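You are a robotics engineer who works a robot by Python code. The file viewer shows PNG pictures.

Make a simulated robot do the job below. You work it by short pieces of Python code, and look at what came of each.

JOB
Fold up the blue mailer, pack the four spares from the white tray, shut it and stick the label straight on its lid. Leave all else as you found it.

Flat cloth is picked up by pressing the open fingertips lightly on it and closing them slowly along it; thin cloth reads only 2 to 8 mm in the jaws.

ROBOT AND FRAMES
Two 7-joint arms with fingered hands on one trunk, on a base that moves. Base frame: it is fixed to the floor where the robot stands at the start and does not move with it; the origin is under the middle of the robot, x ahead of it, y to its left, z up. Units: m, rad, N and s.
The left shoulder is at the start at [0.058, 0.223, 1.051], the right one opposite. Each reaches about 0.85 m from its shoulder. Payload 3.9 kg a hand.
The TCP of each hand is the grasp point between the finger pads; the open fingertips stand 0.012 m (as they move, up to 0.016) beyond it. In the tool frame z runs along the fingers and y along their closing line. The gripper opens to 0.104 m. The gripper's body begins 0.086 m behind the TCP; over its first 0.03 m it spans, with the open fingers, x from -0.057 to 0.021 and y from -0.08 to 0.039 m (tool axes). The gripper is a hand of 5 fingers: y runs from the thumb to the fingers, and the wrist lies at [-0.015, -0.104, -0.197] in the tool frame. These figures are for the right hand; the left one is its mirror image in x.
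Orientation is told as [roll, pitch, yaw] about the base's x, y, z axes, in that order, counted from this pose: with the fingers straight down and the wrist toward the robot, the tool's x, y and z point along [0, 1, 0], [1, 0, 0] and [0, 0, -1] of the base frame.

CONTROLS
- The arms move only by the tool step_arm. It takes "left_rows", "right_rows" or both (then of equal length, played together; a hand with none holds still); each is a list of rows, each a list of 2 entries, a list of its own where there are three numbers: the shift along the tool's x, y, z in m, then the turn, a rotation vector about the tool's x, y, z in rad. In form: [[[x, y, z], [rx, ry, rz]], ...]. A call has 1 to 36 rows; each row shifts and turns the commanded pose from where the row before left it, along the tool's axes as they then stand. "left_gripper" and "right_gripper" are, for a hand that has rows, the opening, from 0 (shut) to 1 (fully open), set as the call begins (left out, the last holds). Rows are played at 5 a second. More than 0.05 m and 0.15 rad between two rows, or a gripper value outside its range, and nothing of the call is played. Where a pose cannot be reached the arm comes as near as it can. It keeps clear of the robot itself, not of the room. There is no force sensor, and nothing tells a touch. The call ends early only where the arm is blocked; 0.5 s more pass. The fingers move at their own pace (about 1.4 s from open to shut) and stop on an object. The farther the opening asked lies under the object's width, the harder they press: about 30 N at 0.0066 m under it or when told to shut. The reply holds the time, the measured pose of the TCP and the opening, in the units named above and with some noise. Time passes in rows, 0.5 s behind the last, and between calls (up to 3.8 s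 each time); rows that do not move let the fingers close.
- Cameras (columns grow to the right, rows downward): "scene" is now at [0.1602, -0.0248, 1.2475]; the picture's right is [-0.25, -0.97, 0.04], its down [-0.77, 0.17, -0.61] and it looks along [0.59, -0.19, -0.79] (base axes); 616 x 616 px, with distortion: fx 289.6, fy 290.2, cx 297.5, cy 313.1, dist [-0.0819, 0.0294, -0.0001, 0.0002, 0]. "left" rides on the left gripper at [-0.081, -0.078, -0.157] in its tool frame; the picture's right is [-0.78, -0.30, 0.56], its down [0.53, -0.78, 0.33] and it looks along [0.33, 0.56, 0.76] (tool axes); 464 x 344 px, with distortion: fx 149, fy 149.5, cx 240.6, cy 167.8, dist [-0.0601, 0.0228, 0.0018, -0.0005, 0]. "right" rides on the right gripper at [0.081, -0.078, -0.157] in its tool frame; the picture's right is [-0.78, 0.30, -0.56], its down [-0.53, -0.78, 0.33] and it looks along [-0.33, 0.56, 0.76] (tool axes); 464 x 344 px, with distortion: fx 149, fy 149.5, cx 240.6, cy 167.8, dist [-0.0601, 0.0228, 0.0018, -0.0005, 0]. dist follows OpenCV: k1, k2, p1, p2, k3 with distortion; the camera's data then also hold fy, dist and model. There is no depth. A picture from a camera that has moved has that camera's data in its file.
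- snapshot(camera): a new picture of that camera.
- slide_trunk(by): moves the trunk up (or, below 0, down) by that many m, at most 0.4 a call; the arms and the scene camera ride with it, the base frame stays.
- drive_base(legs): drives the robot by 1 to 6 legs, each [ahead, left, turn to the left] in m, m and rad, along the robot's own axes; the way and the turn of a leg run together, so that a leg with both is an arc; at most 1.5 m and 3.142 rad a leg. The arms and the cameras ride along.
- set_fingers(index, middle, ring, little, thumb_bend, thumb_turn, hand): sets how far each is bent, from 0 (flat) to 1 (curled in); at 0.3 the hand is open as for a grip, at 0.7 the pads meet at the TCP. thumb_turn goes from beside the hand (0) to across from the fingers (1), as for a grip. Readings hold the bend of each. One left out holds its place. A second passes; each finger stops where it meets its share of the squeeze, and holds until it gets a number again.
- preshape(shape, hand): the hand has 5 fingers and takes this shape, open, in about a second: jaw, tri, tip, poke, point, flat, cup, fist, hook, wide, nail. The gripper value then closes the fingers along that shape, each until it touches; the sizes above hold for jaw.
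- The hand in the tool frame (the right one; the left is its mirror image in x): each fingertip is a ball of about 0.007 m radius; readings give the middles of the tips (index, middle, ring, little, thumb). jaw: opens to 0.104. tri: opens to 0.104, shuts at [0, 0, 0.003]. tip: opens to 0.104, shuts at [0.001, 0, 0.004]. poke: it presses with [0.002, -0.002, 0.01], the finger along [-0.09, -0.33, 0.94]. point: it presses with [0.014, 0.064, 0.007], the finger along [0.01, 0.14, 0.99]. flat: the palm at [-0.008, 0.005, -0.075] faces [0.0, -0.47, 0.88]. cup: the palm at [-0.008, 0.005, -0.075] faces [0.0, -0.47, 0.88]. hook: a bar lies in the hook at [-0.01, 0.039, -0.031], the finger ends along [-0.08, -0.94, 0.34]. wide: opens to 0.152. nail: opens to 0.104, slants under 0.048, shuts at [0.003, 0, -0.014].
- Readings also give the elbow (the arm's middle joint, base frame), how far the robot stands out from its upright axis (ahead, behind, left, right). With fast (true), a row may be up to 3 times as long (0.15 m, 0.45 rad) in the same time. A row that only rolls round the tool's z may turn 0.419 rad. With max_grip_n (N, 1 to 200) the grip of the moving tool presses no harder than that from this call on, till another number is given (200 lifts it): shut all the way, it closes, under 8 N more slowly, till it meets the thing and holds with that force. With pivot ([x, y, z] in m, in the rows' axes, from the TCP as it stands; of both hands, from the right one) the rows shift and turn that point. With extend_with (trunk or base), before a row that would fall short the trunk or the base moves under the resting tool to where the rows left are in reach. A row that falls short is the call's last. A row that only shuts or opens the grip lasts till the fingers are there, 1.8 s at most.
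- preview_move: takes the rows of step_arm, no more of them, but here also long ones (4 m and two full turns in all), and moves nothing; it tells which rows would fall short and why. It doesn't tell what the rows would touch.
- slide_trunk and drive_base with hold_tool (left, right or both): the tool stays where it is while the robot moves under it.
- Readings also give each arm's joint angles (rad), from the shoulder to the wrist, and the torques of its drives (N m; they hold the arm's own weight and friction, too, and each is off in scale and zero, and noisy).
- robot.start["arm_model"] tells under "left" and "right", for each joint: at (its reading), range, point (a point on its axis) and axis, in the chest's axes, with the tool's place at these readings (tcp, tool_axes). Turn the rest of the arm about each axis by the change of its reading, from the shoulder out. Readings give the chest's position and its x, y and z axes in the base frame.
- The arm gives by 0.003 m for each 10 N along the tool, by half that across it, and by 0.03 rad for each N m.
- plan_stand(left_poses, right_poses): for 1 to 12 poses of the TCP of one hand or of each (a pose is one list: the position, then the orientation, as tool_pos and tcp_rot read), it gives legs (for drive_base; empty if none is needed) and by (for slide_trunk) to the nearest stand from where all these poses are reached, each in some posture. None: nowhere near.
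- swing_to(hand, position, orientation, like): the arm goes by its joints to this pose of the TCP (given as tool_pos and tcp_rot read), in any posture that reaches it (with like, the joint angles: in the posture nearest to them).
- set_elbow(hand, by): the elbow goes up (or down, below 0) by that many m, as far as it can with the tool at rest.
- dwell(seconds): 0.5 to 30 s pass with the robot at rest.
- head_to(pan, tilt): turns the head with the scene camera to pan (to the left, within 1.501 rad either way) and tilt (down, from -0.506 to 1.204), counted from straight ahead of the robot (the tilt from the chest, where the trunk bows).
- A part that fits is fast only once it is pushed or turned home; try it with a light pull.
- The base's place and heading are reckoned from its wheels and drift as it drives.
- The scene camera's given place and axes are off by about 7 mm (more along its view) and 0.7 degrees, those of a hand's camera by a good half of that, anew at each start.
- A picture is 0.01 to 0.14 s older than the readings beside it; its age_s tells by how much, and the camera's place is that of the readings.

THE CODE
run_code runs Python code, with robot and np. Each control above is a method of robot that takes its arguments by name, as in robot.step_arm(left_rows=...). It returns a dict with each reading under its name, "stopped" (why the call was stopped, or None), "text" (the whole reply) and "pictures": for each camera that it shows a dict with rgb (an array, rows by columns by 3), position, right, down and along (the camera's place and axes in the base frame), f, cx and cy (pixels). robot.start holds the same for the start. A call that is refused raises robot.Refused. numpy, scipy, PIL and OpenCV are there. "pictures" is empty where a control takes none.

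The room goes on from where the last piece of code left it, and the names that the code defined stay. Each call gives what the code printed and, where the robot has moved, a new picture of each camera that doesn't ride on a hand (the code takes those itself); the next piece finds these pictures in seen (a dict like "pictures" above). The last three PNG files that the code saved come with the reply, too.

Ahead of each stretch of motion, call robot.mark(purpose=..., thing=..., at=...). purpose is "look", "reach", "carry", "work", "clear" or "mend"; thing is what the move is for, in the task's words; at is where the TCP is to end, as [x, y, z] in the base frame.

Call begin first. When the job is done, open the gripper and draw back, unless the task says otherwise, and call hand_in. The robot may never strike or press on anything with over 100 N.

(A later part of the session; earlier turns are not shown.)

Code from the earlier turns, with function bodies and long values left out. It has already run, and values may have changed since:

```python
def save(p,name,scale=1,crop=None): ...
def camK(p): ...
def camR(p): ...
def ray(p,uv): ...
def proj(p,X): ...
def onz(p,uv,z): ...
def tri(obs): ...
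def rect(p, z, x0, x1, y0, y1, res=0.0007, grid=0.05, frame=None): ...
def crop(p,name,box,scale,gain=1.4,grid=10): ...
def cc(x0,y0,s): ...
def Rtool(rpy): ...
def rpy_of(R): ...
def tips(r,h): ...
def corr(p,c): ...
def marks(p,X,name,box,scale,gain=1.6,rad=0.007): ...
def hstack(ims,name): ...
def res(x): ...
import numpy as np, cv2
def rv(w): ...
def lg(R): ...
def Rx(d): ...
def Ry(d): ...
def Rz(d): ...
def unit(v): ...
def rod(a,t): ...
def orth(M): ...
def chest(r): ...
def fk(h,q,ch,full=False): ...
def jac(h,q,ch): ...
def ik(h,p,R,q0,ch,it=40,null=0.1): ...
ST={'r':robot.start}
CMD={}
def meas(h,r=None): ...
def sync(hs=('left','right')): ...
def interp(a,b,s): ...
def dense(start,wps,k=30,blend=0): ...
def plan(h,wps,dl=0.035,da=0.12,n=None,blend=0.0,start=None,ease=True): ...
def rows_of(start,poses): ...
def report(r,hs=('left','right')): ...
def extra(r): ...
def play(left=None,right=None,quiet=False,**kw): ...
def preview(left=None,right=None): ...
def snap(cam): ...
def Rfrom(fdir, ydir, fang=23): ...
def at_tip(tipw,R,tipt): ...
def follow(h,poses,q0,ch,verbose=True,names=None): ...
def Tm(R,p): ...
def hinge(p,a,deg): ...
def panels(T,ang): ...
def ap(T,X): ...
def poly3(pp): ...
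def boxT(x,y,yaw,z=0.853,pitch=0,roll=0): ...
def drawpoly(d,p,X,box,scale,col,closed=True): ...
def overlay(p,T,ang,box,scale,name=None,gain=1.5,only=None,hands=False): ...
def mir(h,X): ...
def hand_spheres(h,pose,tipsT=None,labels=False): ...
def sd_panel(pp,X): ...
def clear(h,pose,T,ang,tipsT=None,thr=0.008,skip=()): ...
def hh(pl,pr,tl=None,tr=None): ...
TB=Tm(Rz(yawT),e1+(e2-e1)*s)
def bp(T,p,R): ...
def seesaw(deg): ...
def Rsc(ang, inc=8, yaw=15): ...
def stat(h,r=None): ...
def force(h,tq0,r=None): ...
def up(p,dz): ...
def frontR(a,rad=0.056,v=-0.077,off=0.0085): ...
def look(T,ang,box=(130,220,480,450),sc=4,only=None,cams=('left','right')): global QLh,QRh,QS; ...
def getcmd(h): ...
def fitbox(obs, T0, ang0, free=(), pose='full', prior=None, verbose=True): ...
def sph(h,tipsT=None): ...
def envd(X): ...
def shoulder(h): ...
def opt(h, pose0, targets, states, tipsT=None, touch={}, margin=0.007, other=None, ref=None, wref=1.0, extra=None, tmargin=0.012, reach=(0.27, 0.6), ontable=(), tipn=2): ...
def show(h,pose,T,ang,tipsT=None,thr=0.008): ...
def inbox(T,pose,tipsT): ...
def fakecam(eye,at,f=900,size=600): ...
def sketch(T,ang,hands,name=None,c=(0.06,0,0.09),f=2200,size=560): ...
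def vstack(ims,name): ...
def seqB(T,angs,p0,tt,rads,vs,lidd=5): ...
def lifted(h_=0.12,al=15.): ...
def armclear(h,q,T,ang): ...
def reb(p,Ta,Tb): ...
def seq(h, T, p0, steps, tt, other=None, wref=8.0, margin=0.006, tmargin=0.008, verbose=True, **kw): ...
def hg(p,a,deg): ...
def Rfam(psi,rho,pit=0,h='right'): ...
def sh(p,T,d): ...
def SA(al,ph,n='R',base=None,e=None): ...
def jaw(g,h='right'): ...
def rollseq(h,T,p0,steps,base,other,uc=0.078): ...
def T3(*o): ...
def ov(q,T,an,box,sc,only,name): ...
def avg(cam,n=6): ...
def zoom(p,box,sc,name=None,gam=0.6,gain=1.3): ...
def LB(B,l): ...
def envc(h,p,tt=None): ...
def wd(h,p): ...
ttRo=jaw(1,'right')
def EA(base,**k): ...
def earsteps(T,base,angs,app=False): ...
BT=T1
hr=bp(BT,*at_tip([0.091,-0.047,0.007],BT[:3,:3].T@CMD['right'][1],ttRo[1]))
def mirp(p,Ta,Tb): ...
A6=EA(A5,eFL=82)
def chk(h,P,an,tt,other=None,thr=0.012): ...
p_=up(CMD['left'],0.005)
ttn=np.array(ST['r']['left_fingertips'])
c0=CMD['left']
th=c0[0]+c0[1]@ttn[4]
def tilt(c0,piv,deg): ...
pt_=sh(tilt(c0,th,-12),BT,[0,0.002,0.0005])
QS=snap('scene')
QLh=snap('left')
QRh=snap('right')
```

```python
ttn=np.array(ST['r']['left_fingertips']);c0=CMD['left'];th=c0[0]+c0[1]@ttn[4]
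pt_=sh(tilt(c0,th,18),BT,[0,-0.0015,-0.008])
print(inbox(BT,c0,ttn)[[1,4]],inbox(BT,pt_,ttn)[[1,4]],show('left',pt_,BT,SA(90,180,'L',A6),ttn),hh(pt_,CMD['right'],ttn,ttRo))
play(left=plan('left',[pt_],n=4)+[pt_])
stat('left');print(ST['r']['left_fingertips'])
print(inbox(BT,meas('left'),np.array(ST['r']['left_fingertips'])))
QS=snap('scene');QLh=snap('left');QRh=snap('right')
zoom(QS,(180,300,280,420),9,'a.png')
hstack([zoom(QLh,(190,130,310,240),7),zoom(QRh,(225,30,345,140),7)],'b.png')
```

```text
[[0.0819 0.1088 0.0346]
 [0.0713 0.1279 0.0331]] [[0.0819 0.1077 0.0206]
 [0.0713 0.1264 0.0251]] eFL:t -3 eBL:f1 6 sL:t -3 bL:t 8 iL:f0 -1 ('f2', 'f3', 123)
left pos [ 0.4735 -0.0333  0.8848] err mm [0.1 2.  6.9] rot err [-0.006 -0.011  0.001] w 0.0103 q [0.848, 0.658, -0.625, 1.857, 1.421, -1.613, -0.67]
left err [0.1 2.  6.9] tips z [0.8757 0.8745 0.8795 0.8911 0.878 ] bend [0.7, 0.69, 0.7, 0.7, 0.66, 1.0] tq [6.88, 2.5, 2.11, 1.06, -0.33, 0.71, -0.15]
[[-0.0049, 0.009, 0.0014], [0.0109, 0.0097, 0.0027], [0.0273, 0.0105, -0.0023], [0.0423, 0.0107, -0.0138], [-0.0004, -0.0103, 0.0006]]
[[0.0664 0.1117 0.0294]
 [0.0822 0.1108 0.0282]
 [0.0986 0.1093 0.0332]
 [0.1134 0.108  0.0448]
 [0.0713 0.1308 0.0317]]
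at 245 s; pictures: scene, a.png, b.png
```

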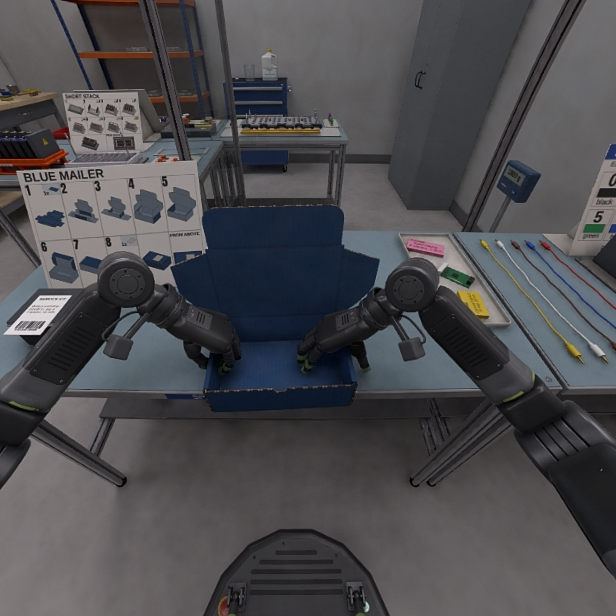

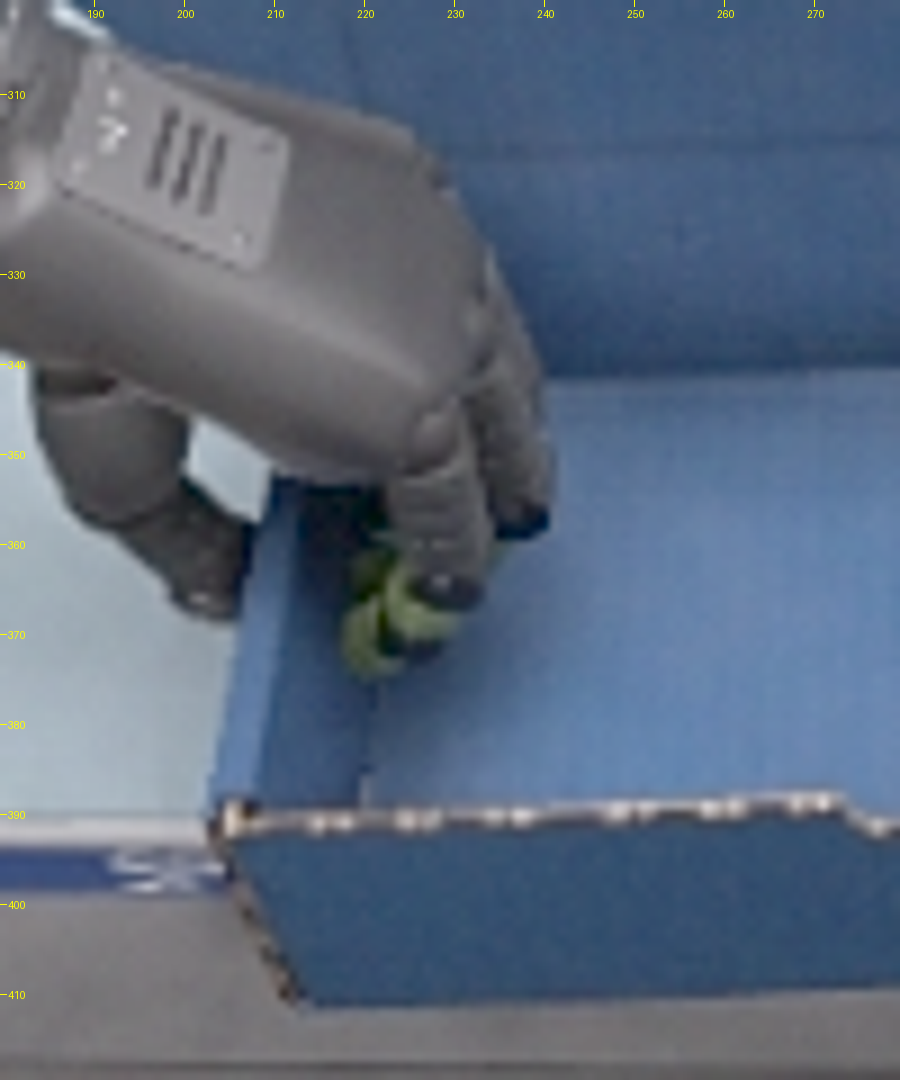

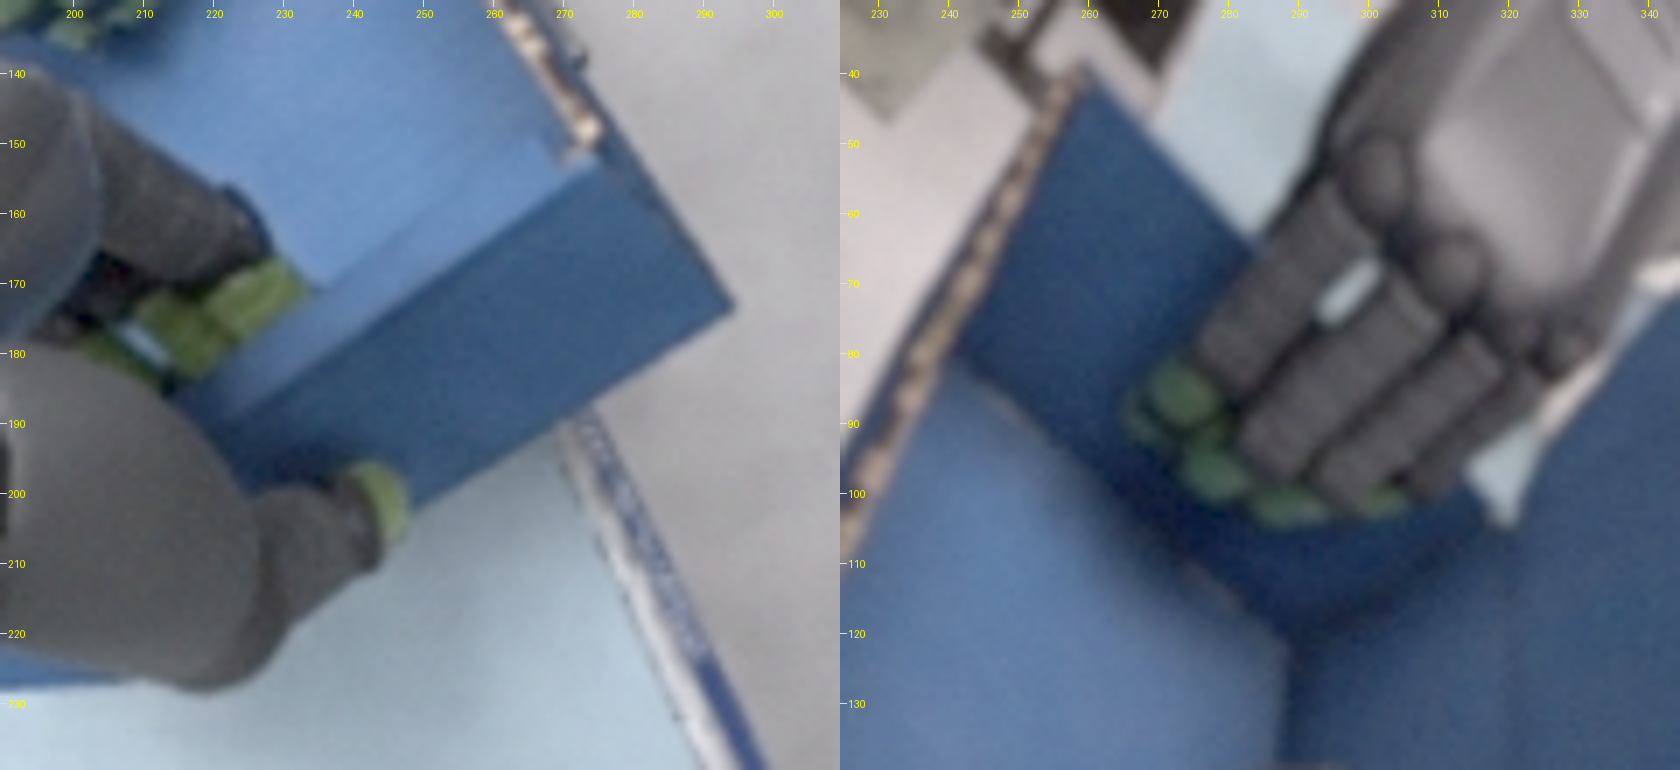

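```python
p_=bp(BT,[0.071,0.115,0.036],Rfam(90,0,-1,'left'))
play(left=plan('left',[p_],n=3),left_gripper=0.45)
stat('left');print(inbox(BT,meas('left'),np.array(ST['r']['left_fingertips'])))
QS=snap('scene');QLh=snap('left');QRh=snap('right')
zoom(QS,(180,300,370,420),8,'a.png')
hstack([zoom(QLh,(170,50,290,160),7),zoom(QRh,(225,30,345,140),7)],'b.png')
```

```text
left pos [ 0.4746 -0.0385  0.8899] err mm [0.5 0.3 0.6] rot err [-0.002  0.002  0.001] w 0.0436 q [0.822, 0.665, -0.59, 1.866, 1.449, -1.58, -0.661]
left err [0.5 0.3 0.6] tips z [0.8781 0.8787 0.8819 0.8941 0.8799] bend [0.52, 0.53, 0.53, 0.53, 0.55, 1.0] tq [11.21, 3.54, 5.87, 2.83, 0.55, 0.41, -0.02]
[[0.0659 0.0855 0.0318]
 [0.0827 0.0854 0.0324]
 [0.0994 0.085  0.0356]
 [0.1131 0.0841 0.0478]
 [0.0712 0.1485 0.0336]]
at 246 s; pictures: scene, a.png, b.png
```

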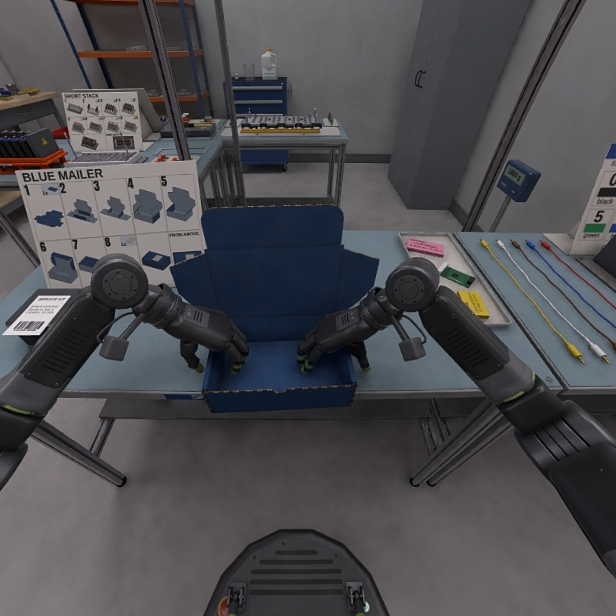

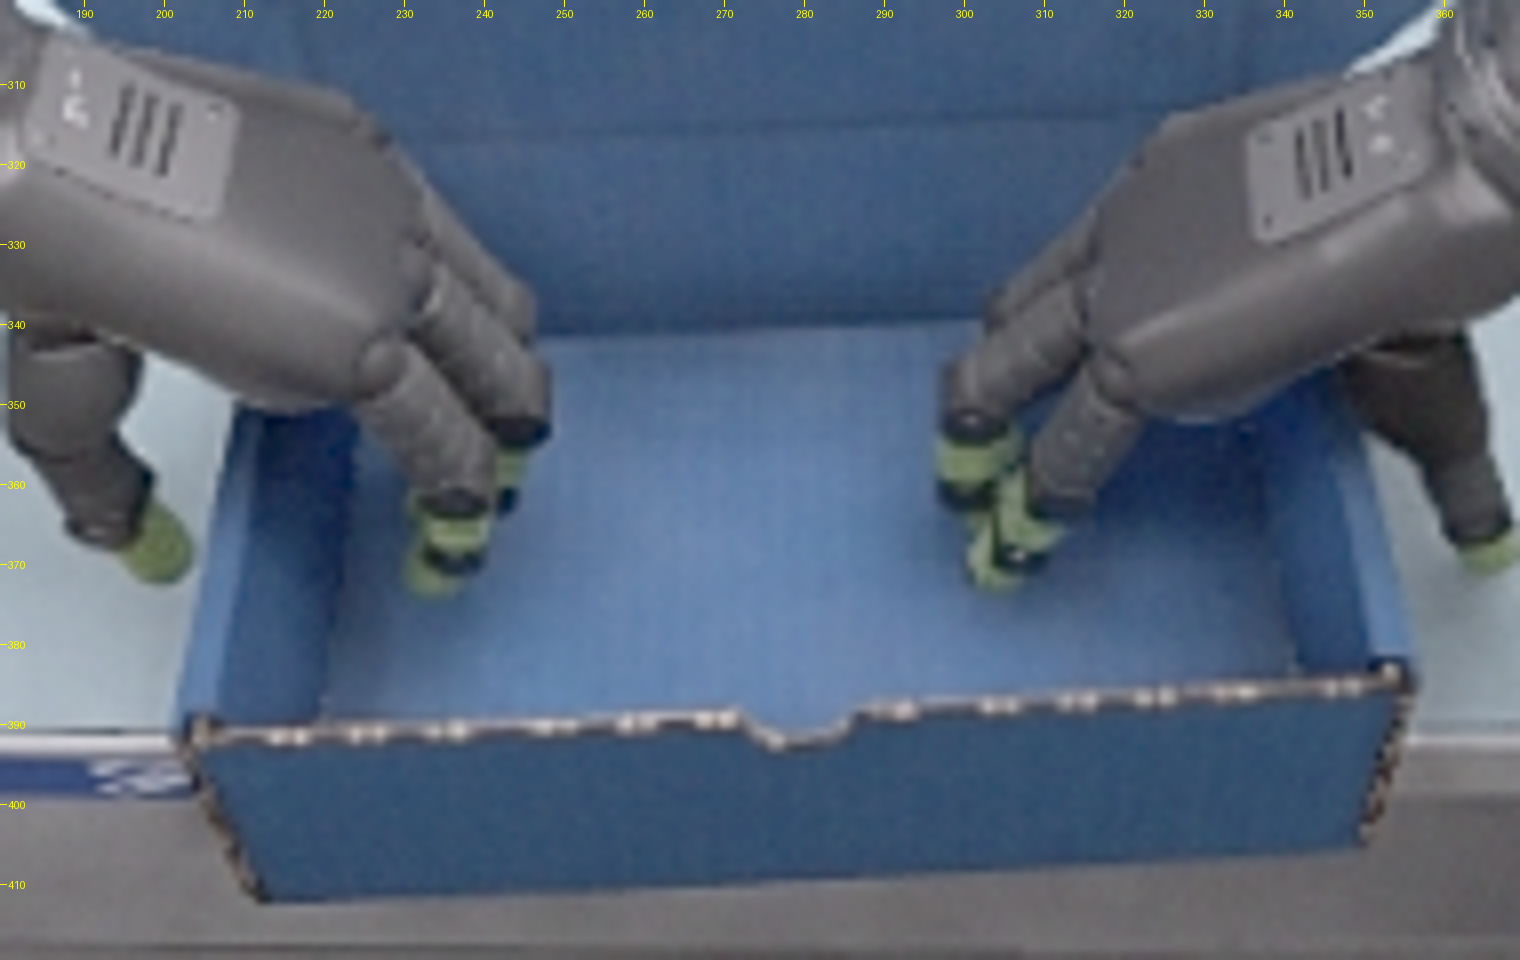

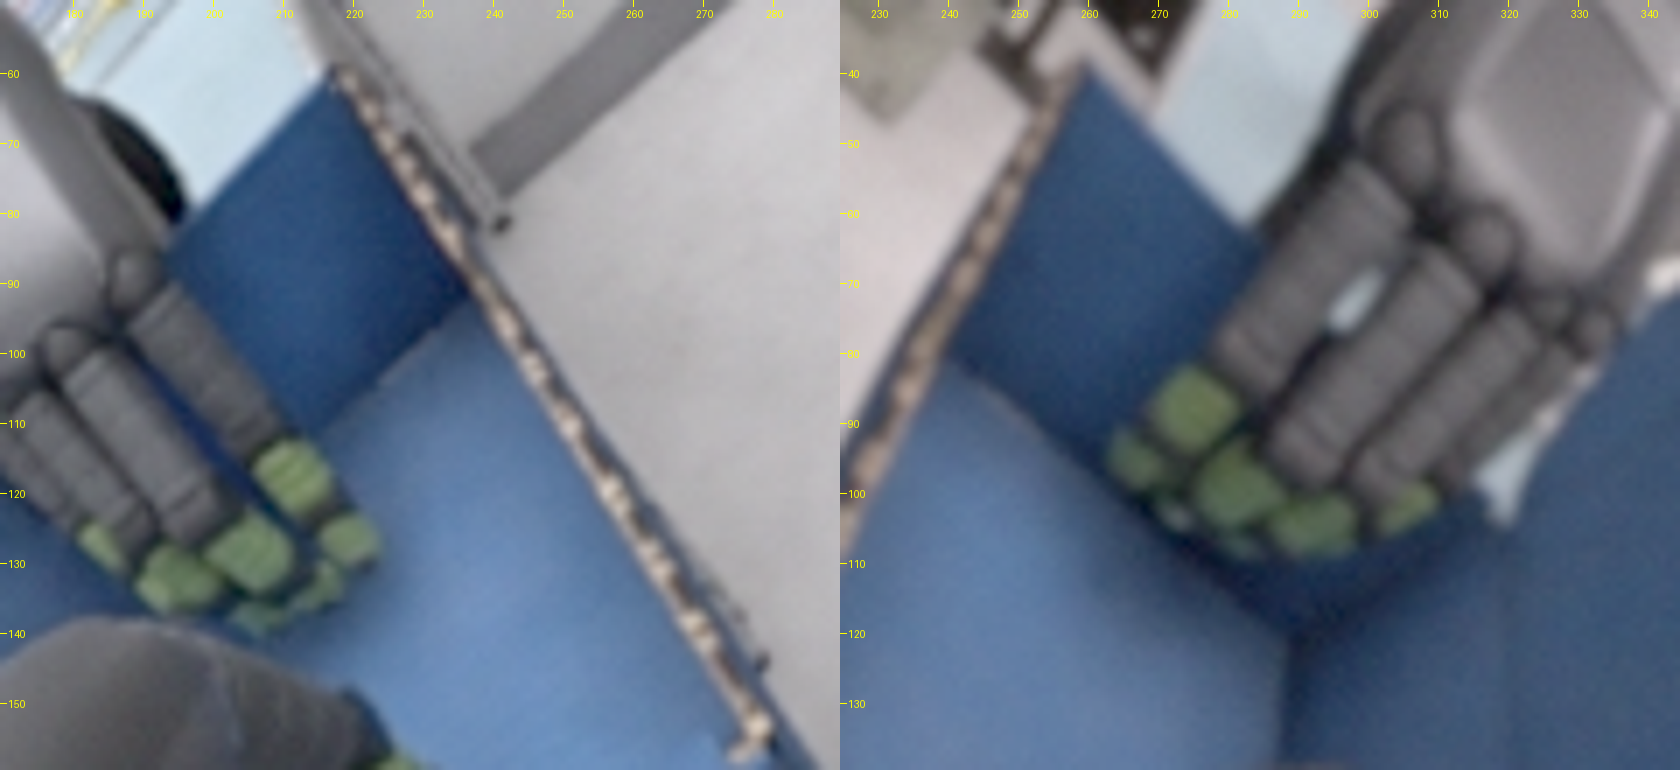

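```python
iT=np.linalg.inv(TB)
zoom(QS,(385,225,525,335),10,'a.png',gam=0.9,gain=1.2)
zoom(QS,(0,155,220,360),6,'b.png',gam=0.9,gain=1.2)
for n,uv,z in (('pink',(425,246),0.8515+0.022),('pcb',(455,275),0.8515+0.008),('yellow',(473,303),0.8515+0.02),('card corner',(211,285),0.8515),('card left',(47,293),0.8515)):
    X=onz(QS,uv,z);print(n,np.round(X,3),np.round(ap(iT,X),3))
print(np.round(ap(iT,shoulder('right')),3),np.round(ap(iT,shoulder('left')),3),np.round(ap(iT,BT[:3,3]),3),ST['r']['stands out'])
```

```text
pink [ 0.978 -0.504  0.874] [ 0.465 -0.388  0.022]
pcb [ 0.865 -0.57   0.86 ] [ 0.344 -0.438  0.008]
yellow [ 0.741 -0.578  0.872] [ 0.22  -0.428  0.02 ]
card corner [0.742 0.076 0.852] [ 0.31   0.219 -0.   ]
card left [0.655 0.505 0.852] [ 0.282  0.656 -0.   ]
[-0.367 -0.223  0.286] [-0.367  0.223  0.285] [-0.035  0.023  0.002] [0.504, 0.392, 0.496, 0.449]
at 246 s; pictures: a.png, b.png
```

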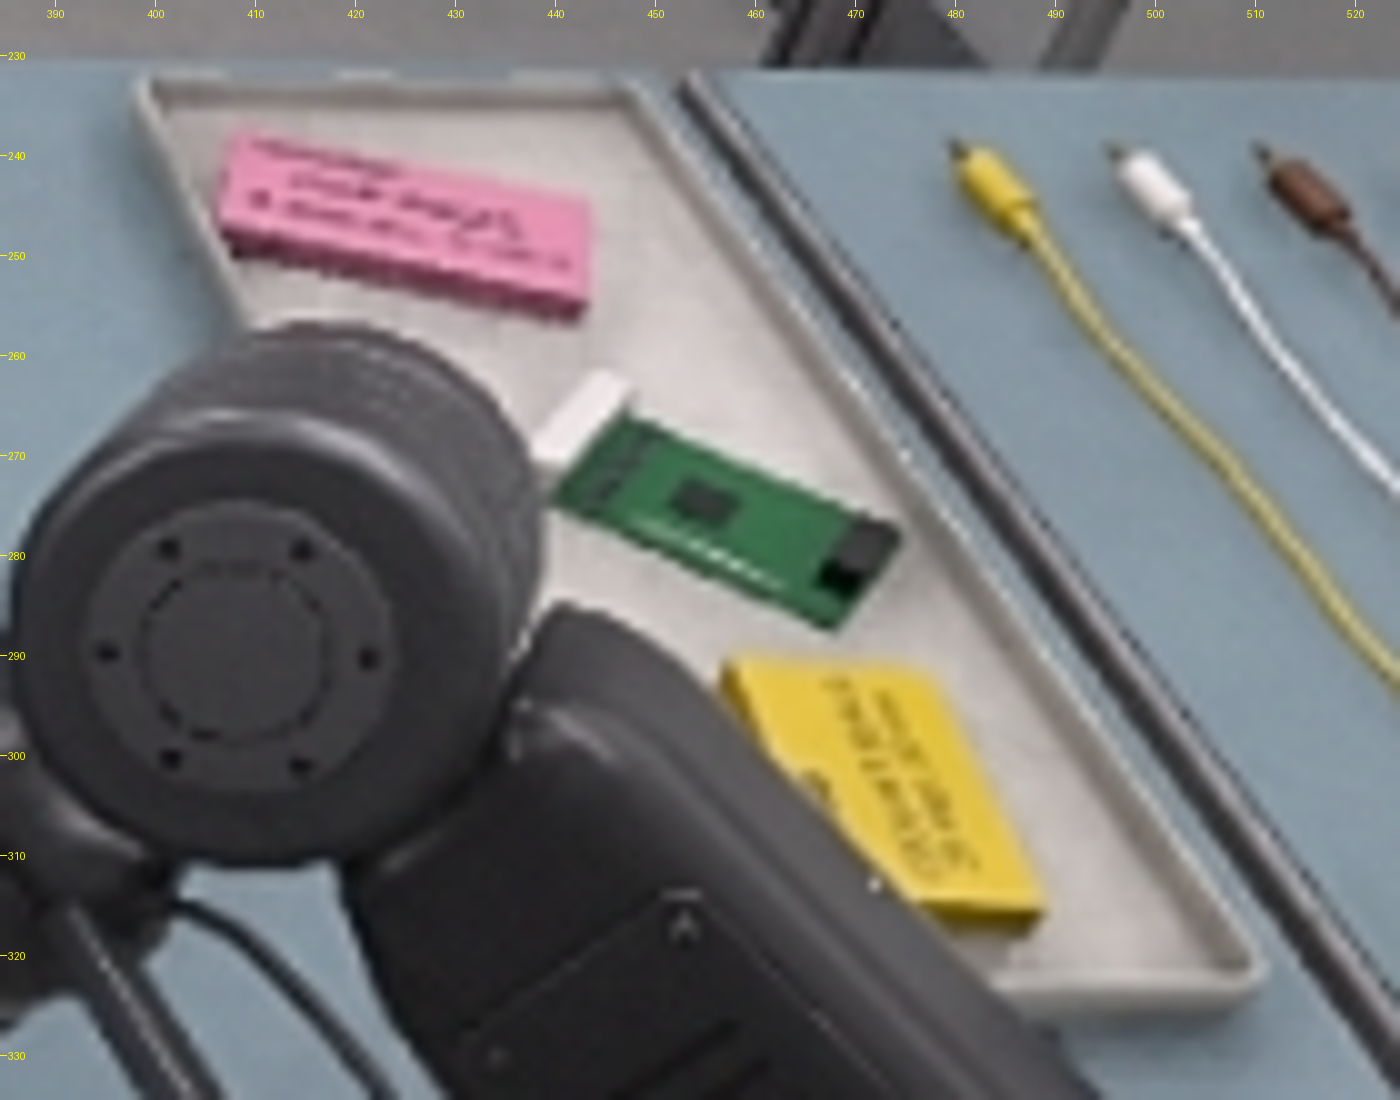

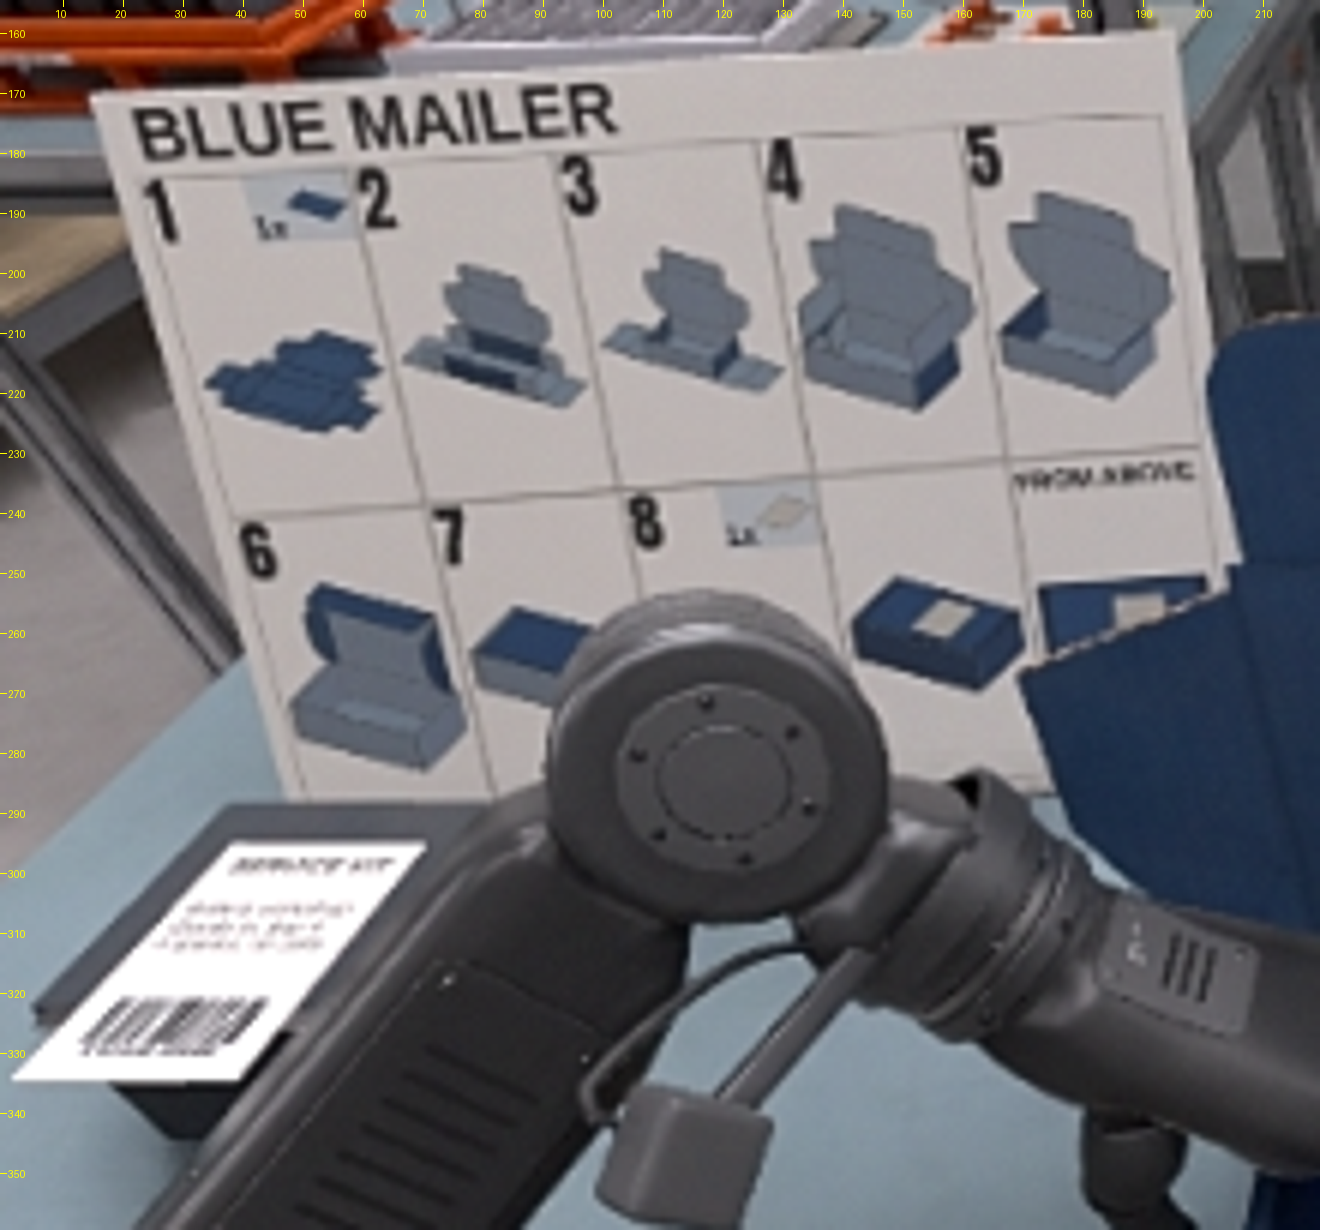

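```python
A7={'F':90,'B':89,'lid':1.5,'eBR':90,'eFR':90,'sR':90,'bR':90,'iR':90,'eBL':90,'eFL':90,'sL':90,'bL':90,'iL':90}
pin=bp(BT,[0.071,0.1195,0.040],Rfam(90,0,0,'left'))
r1=sh(hr,BT,[-0.004,-0.006,0.09])
hvR=bp(TB,[0.02,-0.37,0.125],Rfam(70,0,0,'right'))
r2_=(ap(TB,[0.03,-0.2,0.135]),interp(r1,hvR,0.4)[1])
pR=plan('right',[r1,r2_,hvR],dl=0.04,blend=0.035)
chk('right',pR,A7,ttRo,(pin,jaw(0.1,'left')))
preview(right=pR);
```

```text
[ 0.075 -0.106  0.026] [ 0.  4. 85.] 0.431 base:f1 11 env 0.013 ('f2', 'f3', 128)
[ 0.073 -0.108  0.064] [ 0.  4. 85.] 0.426  env 0.051 ('f2', 'f2', 122)
[ 0.07  -0.119  0.1  ] [-0.  4. 85.] 0.422  env 0.086 ('f2', 'f1', 133)
[ 0.065 -0.153  0.115] [-0.  3. 83.] 0.413  env 0.103 ('p0', 'f0', 169)
[ 0.059 -0.19   0.124] [-0.  3. 80.] 0.408  env 0.112 ('palm', 'f0', 206)
[ 0.053 -0.227  0.131] [-0.  2. 78.] 0.406  env 0.119 ('palm', 'f0', 243)
[ 0.049 -0.265  0.131] [-0.  2. 75.] 0.408  env 0.12 ('palm', 'f0', 282)
[ 0.045 -0.302  0.129] [-0.  1. 73.] 0.414  env 0.118 ('palm', 'f0', 320)
[ 0.04  -0.34   0.126] [-0.  1. 71.] 0.424  env 0.116 ('f2', 'f0', 358)
[ 0.036 -0.378  0.124] [-0.  0. 68.] 0.437  env 0.115 ('f2', 'f0', 396)
[ 0.034 -0.395  0.123] [ 0.  0. 67.] 0.444  env 0.114 ('f2', 'f0', 413)
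every row is in reach
right fingertips at the last pose, as now bent (base frame): [[0.541, -0.488, 0.973], [0.558, -0.491, 0.973], [0.574, -0.495, 0.976], [0.588, -0.502, 0.994], [0.522, -0.606, 0.974]]
at 246 s; pictures: scene
```

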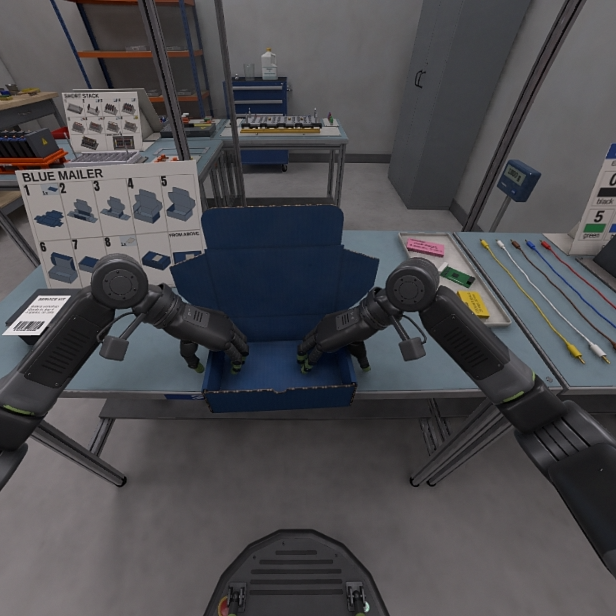

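```python
robot.mark(purpose='reach',thing='spares in the white tray; the left hand takes hold of the blue mailer',at=[float(x) for x in hvR[0]])
pRR=[CMD['right']]*3+pR
pL=plan('left',[pin],n=2)
play(left=pL+[pin]*(len(pRR)-2),right=pRR,left_gripper=0.0)
stat('left');stat('right');print(ST['r']['left_fingertips'],ST['r']['left_elbow'],ST['r']['right_elbow'])
S1=avg('scene',3);R1=avg('right',2);L1=snap('left')
zoom(S1,(385,225,525,335),10,'a.png',gam=0.9,gain=1.2)
zoom(R1,(0,0,464,344),3,'b.png',gam=0.9,gain=1.2)
overlay(S1,BT,A7,(130,180,420,430),4,'c.png')
```

```text
left pos [ 0.4734 -0.0328  0.8924] err mm [ 0.2  1.5 -0.9] rot err [-0.001  0.002 -0.001] w 0.0008 q [0.813, 0.681, -0.567, 1.864, 1.477, -1.576, -0.681]
right pos [ 0.5347 -0.5484  0.9761] err mm [ 0.6 -1.5 -0.4] rot err [ 0.001 -0.    -0.001] w 0.1041 q [0.684, 1.131, -0.173, 1.723, 1.773, -1.669, -0.813]
left err [ 0.2  1.5 -0.9] tips z [0.881  0.8815 0.8863 0.898  0.8822] bend [0.7, 0.7, 0.71, 0.72, 0.67, 1.0] tq [11.23, 4.85, 6.27, 3.43, 0.45, 0.54, 0.07]
right err [ 0.6 -1.5 -0.4] tips z [0.9661 0.9649 0.9692 0.987  0.9675] bend [0.3, 0.3, 0.3, 0.32, 0.3, 0.97] tq [10.22, 9.25, 6.12, 1.9, 0.53, 0.52, -0.02]
[[-0.0063, 0.0079, 0.0044], [0.0115, 0.0064, 0.0039], [0.0269, 0.0063, -0.0009], [0.0409, 0.0046, -0.0127], [-0.0018, -0.0112, 0.0032]] [0.234, 0.209, 0.9562] [0.2717, -0.7349, 1.0321]
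at 250 s; pictures: scene, a.png, b.png, c.png
```

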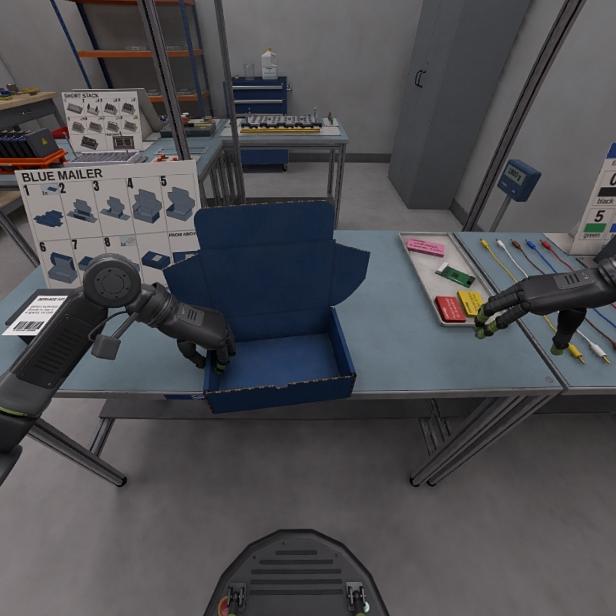

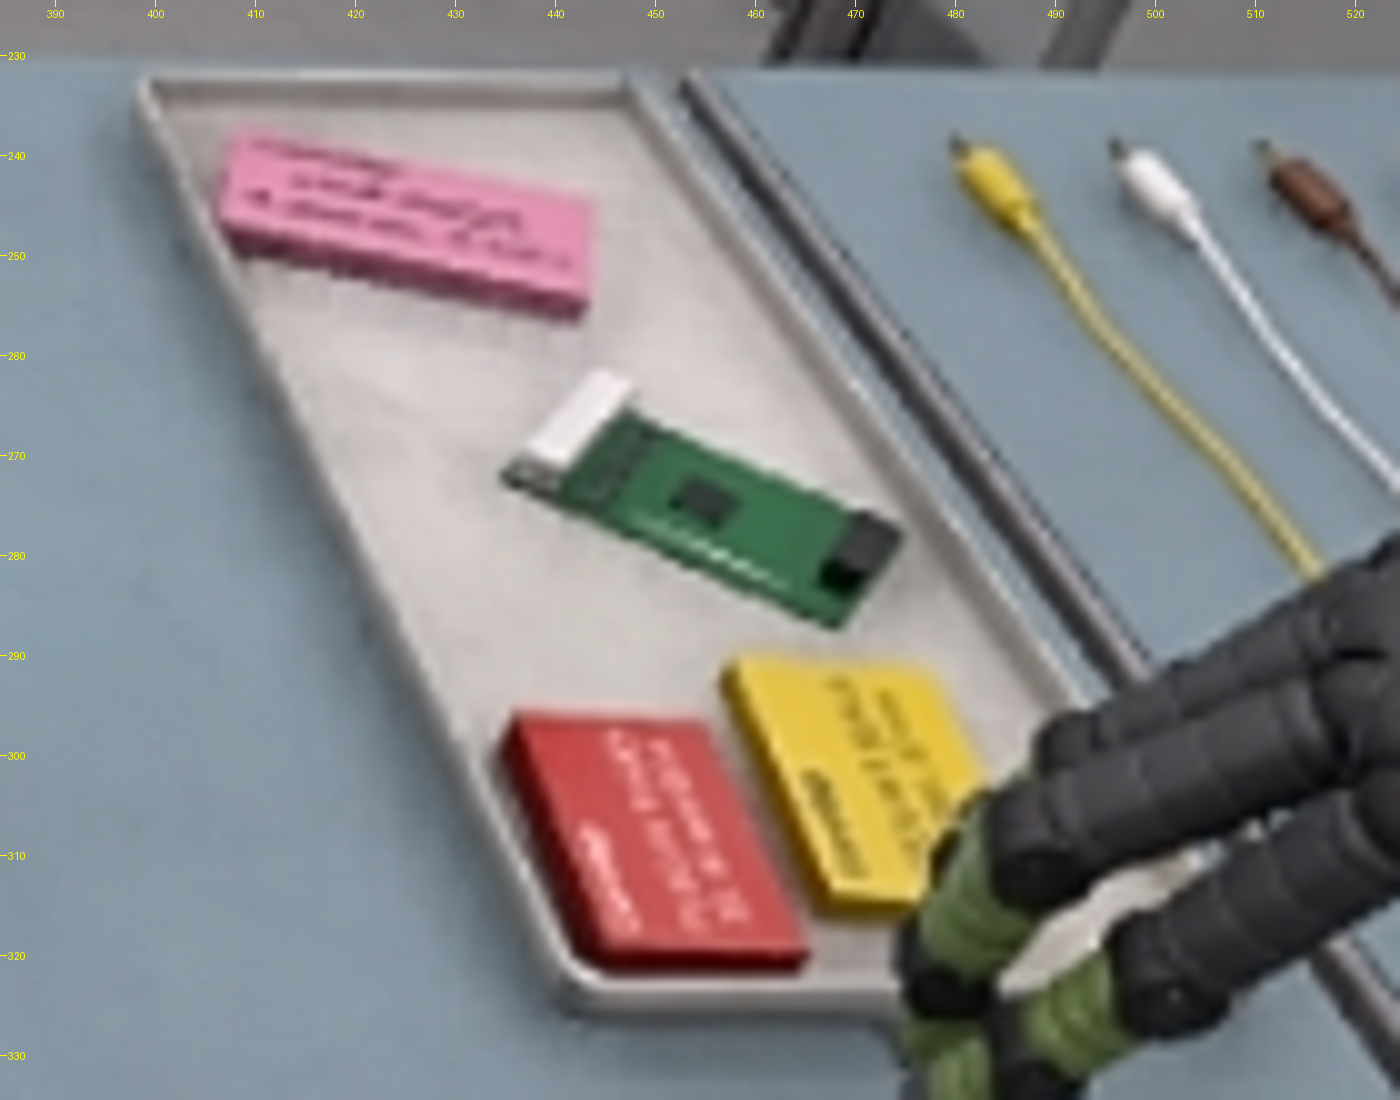

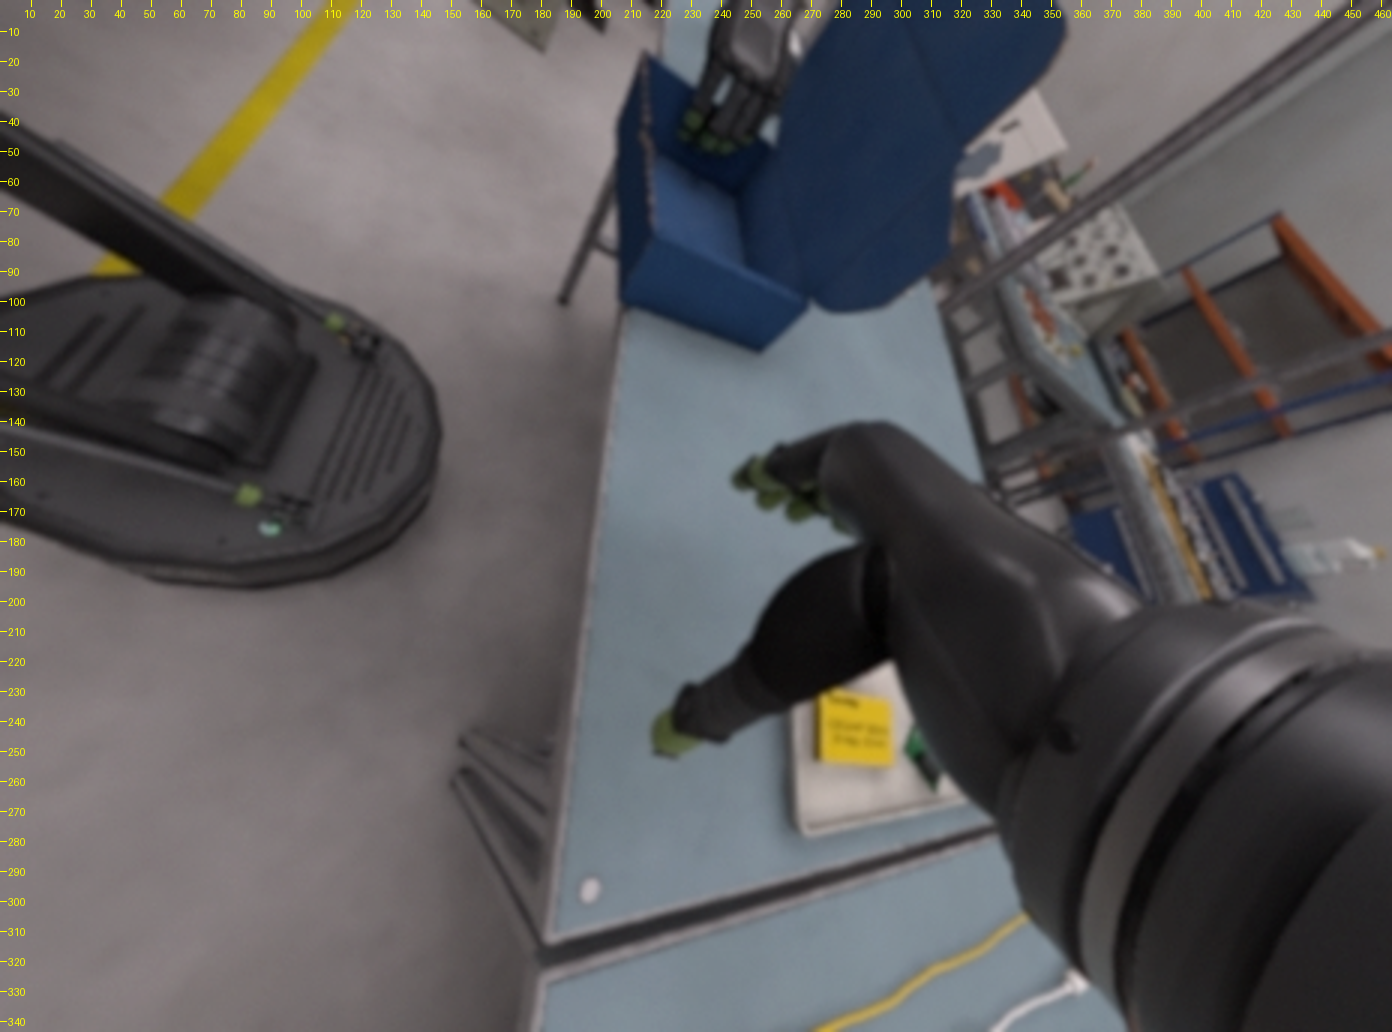

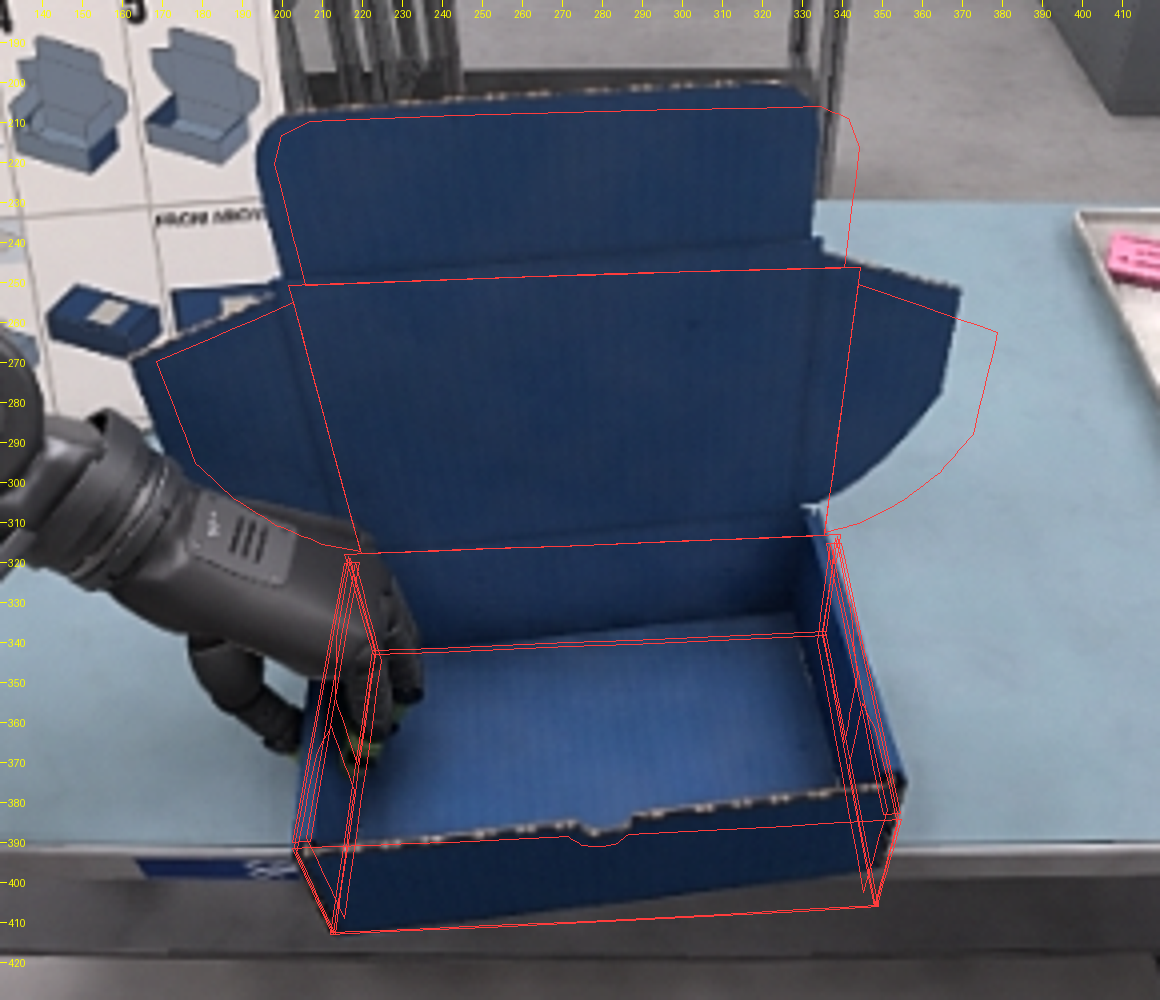

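```python
a=cc(385,225,10);Z0=0.8515
def tb(p,uv,z): return ap(iT,onz(p,uv,Z0+z))
def height(p,top,bot,zb=0.003):
    B_=onz(p,bot,Z0+zb);hs=np.arange(0.004,0.04,0.0005)
    e=[np.linalg.norm(np.array(proj(p,B_+[0,0,h])).ravel()[:2]-np.array(top)) for h in hs];i=int(np.argmin(e));return round(float(hs[i]),4),round(float(e[i]),2)
print('pink h',height(S1,a(588,296),a(580,322)),height(S1,a(220,225),a(217,250)))
print('yellow h',height(S1,a(737,655),a(722,682)),height(S1,a(833,900),a(818,924)))
print('red h',height(S1,a(515,712),a(500,750)))
print('tray h',height(S1,a(585,997),a(572,1018),0.0))
r3=cc(0,0,3)
for uvS,uvR in (((1048,910),(815,760)),((928,665),(893,765))):
    X,e=tri([(S1,a(*uvS)),(R1,r3(*uvR))]);print('yellow corner',np.round(ap(iT,X),4),np.round(e,1).ravel())
def quad(n,pts,z):
    Q=np.array([tb(S1,a(*q),z)[:2] for q in pts]);e=np.roll(Q,-1,0)-Q
    print(n,'c',Q.mean(0).round(4),'sides',np.linalg.norm(e,axis=1).round(4),'dirs',np.degrees(np.arctan2(e[:,1],e[:,0])).round(1),Q.round(3).tolist());return Q
Qr=quad('red',[(515,712),(705,720),(810,953),(603,950)],0.021)
Qy=quad('yellow',[(737,655),(928,665),(1048,910),(833,900)],0.016)
Qp=quad('pink',[(232,132),(595,200),(588,296),(220,225)],0.019)
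Qb=quad('pcb',[(585,390),(903,540),(838,628),(500,473)],0.005)
Qt=quad('tray',[(140,80),(632,78),(1262,968),(582,995)],0.015)
```

```text
pink h (0.009, 0.25) (0.0085, 0.44)
yellow h (0.0095, 0.13) (0.008, 0.11)
red h (0.0125, 0.19)
tray h (0.0075, 0.18)
yellow corner [ 0.1825 -0.4554  0.0112] [0.  1.3 1.4 0. ]
yellow corner [ 0.269  -0.4641  0.0129] [-0.2  0.8  0.9  0.1]
red c [ 0.204  -0.3644] sides [0.0472 0.0782 0.0481 0.0798] dirs [-93.3 175.4  88.6  -5.2] [[0.245, -0.344], [0.242, -0.391], [0.164, -0.385], [0.165, -0.337]]
yellow c [ 0.2271 -0.4329] sides [0.0493 0.0869 0.0512 0.0873] dirs [-94.  173.4  86.2  -7.8] [[0.272, -0.414], [0.269, -0.463], [0.182, -0.453], [0.186, -0.402]]
pink c [ 0.471  -0.3915] sides [0.1089 0.0561 0.1057 0.0561] dirs [-109.4  157.3   70.7  -19.4] [[0.515, -0.35], [0.479, -0.453], [0.427, -0.431], [0.462, -0.331]]
pcb c [ 0.3476 -0.4394] sides [0.0938 0.0509 0.0952 0.0555] dirs [-136.1  136.9   46.7  -44.7] [[0.401, -0.425], [0.333, -0.49], [0.296, -0.456], [0.361, -0.386]]
tray c [ 0.3586 -0.4144] sides [0.1656 0.3953 0.1657 0.3961] dirs [-87.7 179.9  92.6  -0.1] [[0.553, -0.332], [0.56, -0.497], [0.165, -0.497], [0.157, -0.331]]
at 250 s; pictures: none, as the robot has not moved
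```

```python
robot.mark(purpose='carry',thing='blue mailer, back onto the bench; the robot comes in reach of the white tray',at=[float(x) for x in CMD['left'][0]+TB[:3,:3]@np.array([0.14,-0.05,0])])
S0=S1
r=robot.drive_base(legs=[[0.14,-0.05,0.0]]);ST['r']=r;print(r['text'])
for h in ('left','right'):
    CMD[h],e=getcmd(h);print(h,e,np.round(CMD[h][0]-meas(h)[0],4))
S2=avg('scene',3);R2=avg('right',3);L2=snap('left')
zoom(S2,(150,150,616,480),3,'a.png',gam=0.9,gain=1.2)
zoom(R2,(0,0,464,344),3,'b.png',gam=0.9,gain=1.2)
```

```text
time: 251.8
left_tool_pos: [0.6197, -0.0643, 0.8917]
left_tcp_rot: [-0.004, -0.001, -1.38]
left_width: 0.0005
left_shape: jaw
left_bend: [0.69, 0.7, 0.71, 0.71, 0.67, 1.0]
left_fingertips: [[-0.0062, 0.0082, 0.0045], [0.0098, 0.0055, 0.0041], [0.0269, 0.0063, -0.0009], [0.0421, 0.004, -0.0133], [-0.0018, -0.0112, 0.0032]]
left_joint angles: [0.813, 0.681, -0.567, 1.868, 1.477, -1.576, -0.677]
left_joint torques: [12.12, 4.22, 6.15, 3.38, 0.62, 0.48, 0.04]
left_elbow: [0.3787, 0.1788, 0.9556]
right_tool_pos: [0.6795, -0.5787, 0.9758]
right_tcp_rot: [0.001, -0.001, 1.357]
right_width: 0.1041
right_shape: jaw
right_bend: [0.3, 0.3, 0.3, 0.32, 0.3, 0.97]
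right_fingertips: [[0.0059, 0.0584, 0.0031], [-0.0106, 0.0597, 0.0043], [-0.0286, 0.06, 0.0], [-0.0428, 0.0556, -0.0178], [-0.0003, -0.0605, 0.0015]]
right_joint angles: [0.682, 1.133, -0.171, 1.724, 1.775, -1.669, -0.812]
right_joint torques: [10.79, 9.37, 6.01, 1.77, 0.57, 0.47, 0.02]
right_elbow: [0.415, -0.7667, 1.0301]
trunk travel left (down, up): [-0.254, 0.137]
robot x, y, heading: [0.2197, -0.2667, 0.14]
stands out: [0.489, 0.391, 0.5, 0.59]
chest position: [0.2094, -0.2718, 1.14]
chest axes: [[0.988, 0.1376, -0.0704], [-0.1379, 0.9904, 0.0011], [0.0699, 0.0086, 0.9975]]
head pan, tilt: [0.002, 0.723]
left 0.0013442319001202296 [-0.0021 -0.      0.0014]
right 0.0013188550121325804 [-0.001  -0.0001  0.0005]
at 252 s; pictures: scene, a.png, b.png
```

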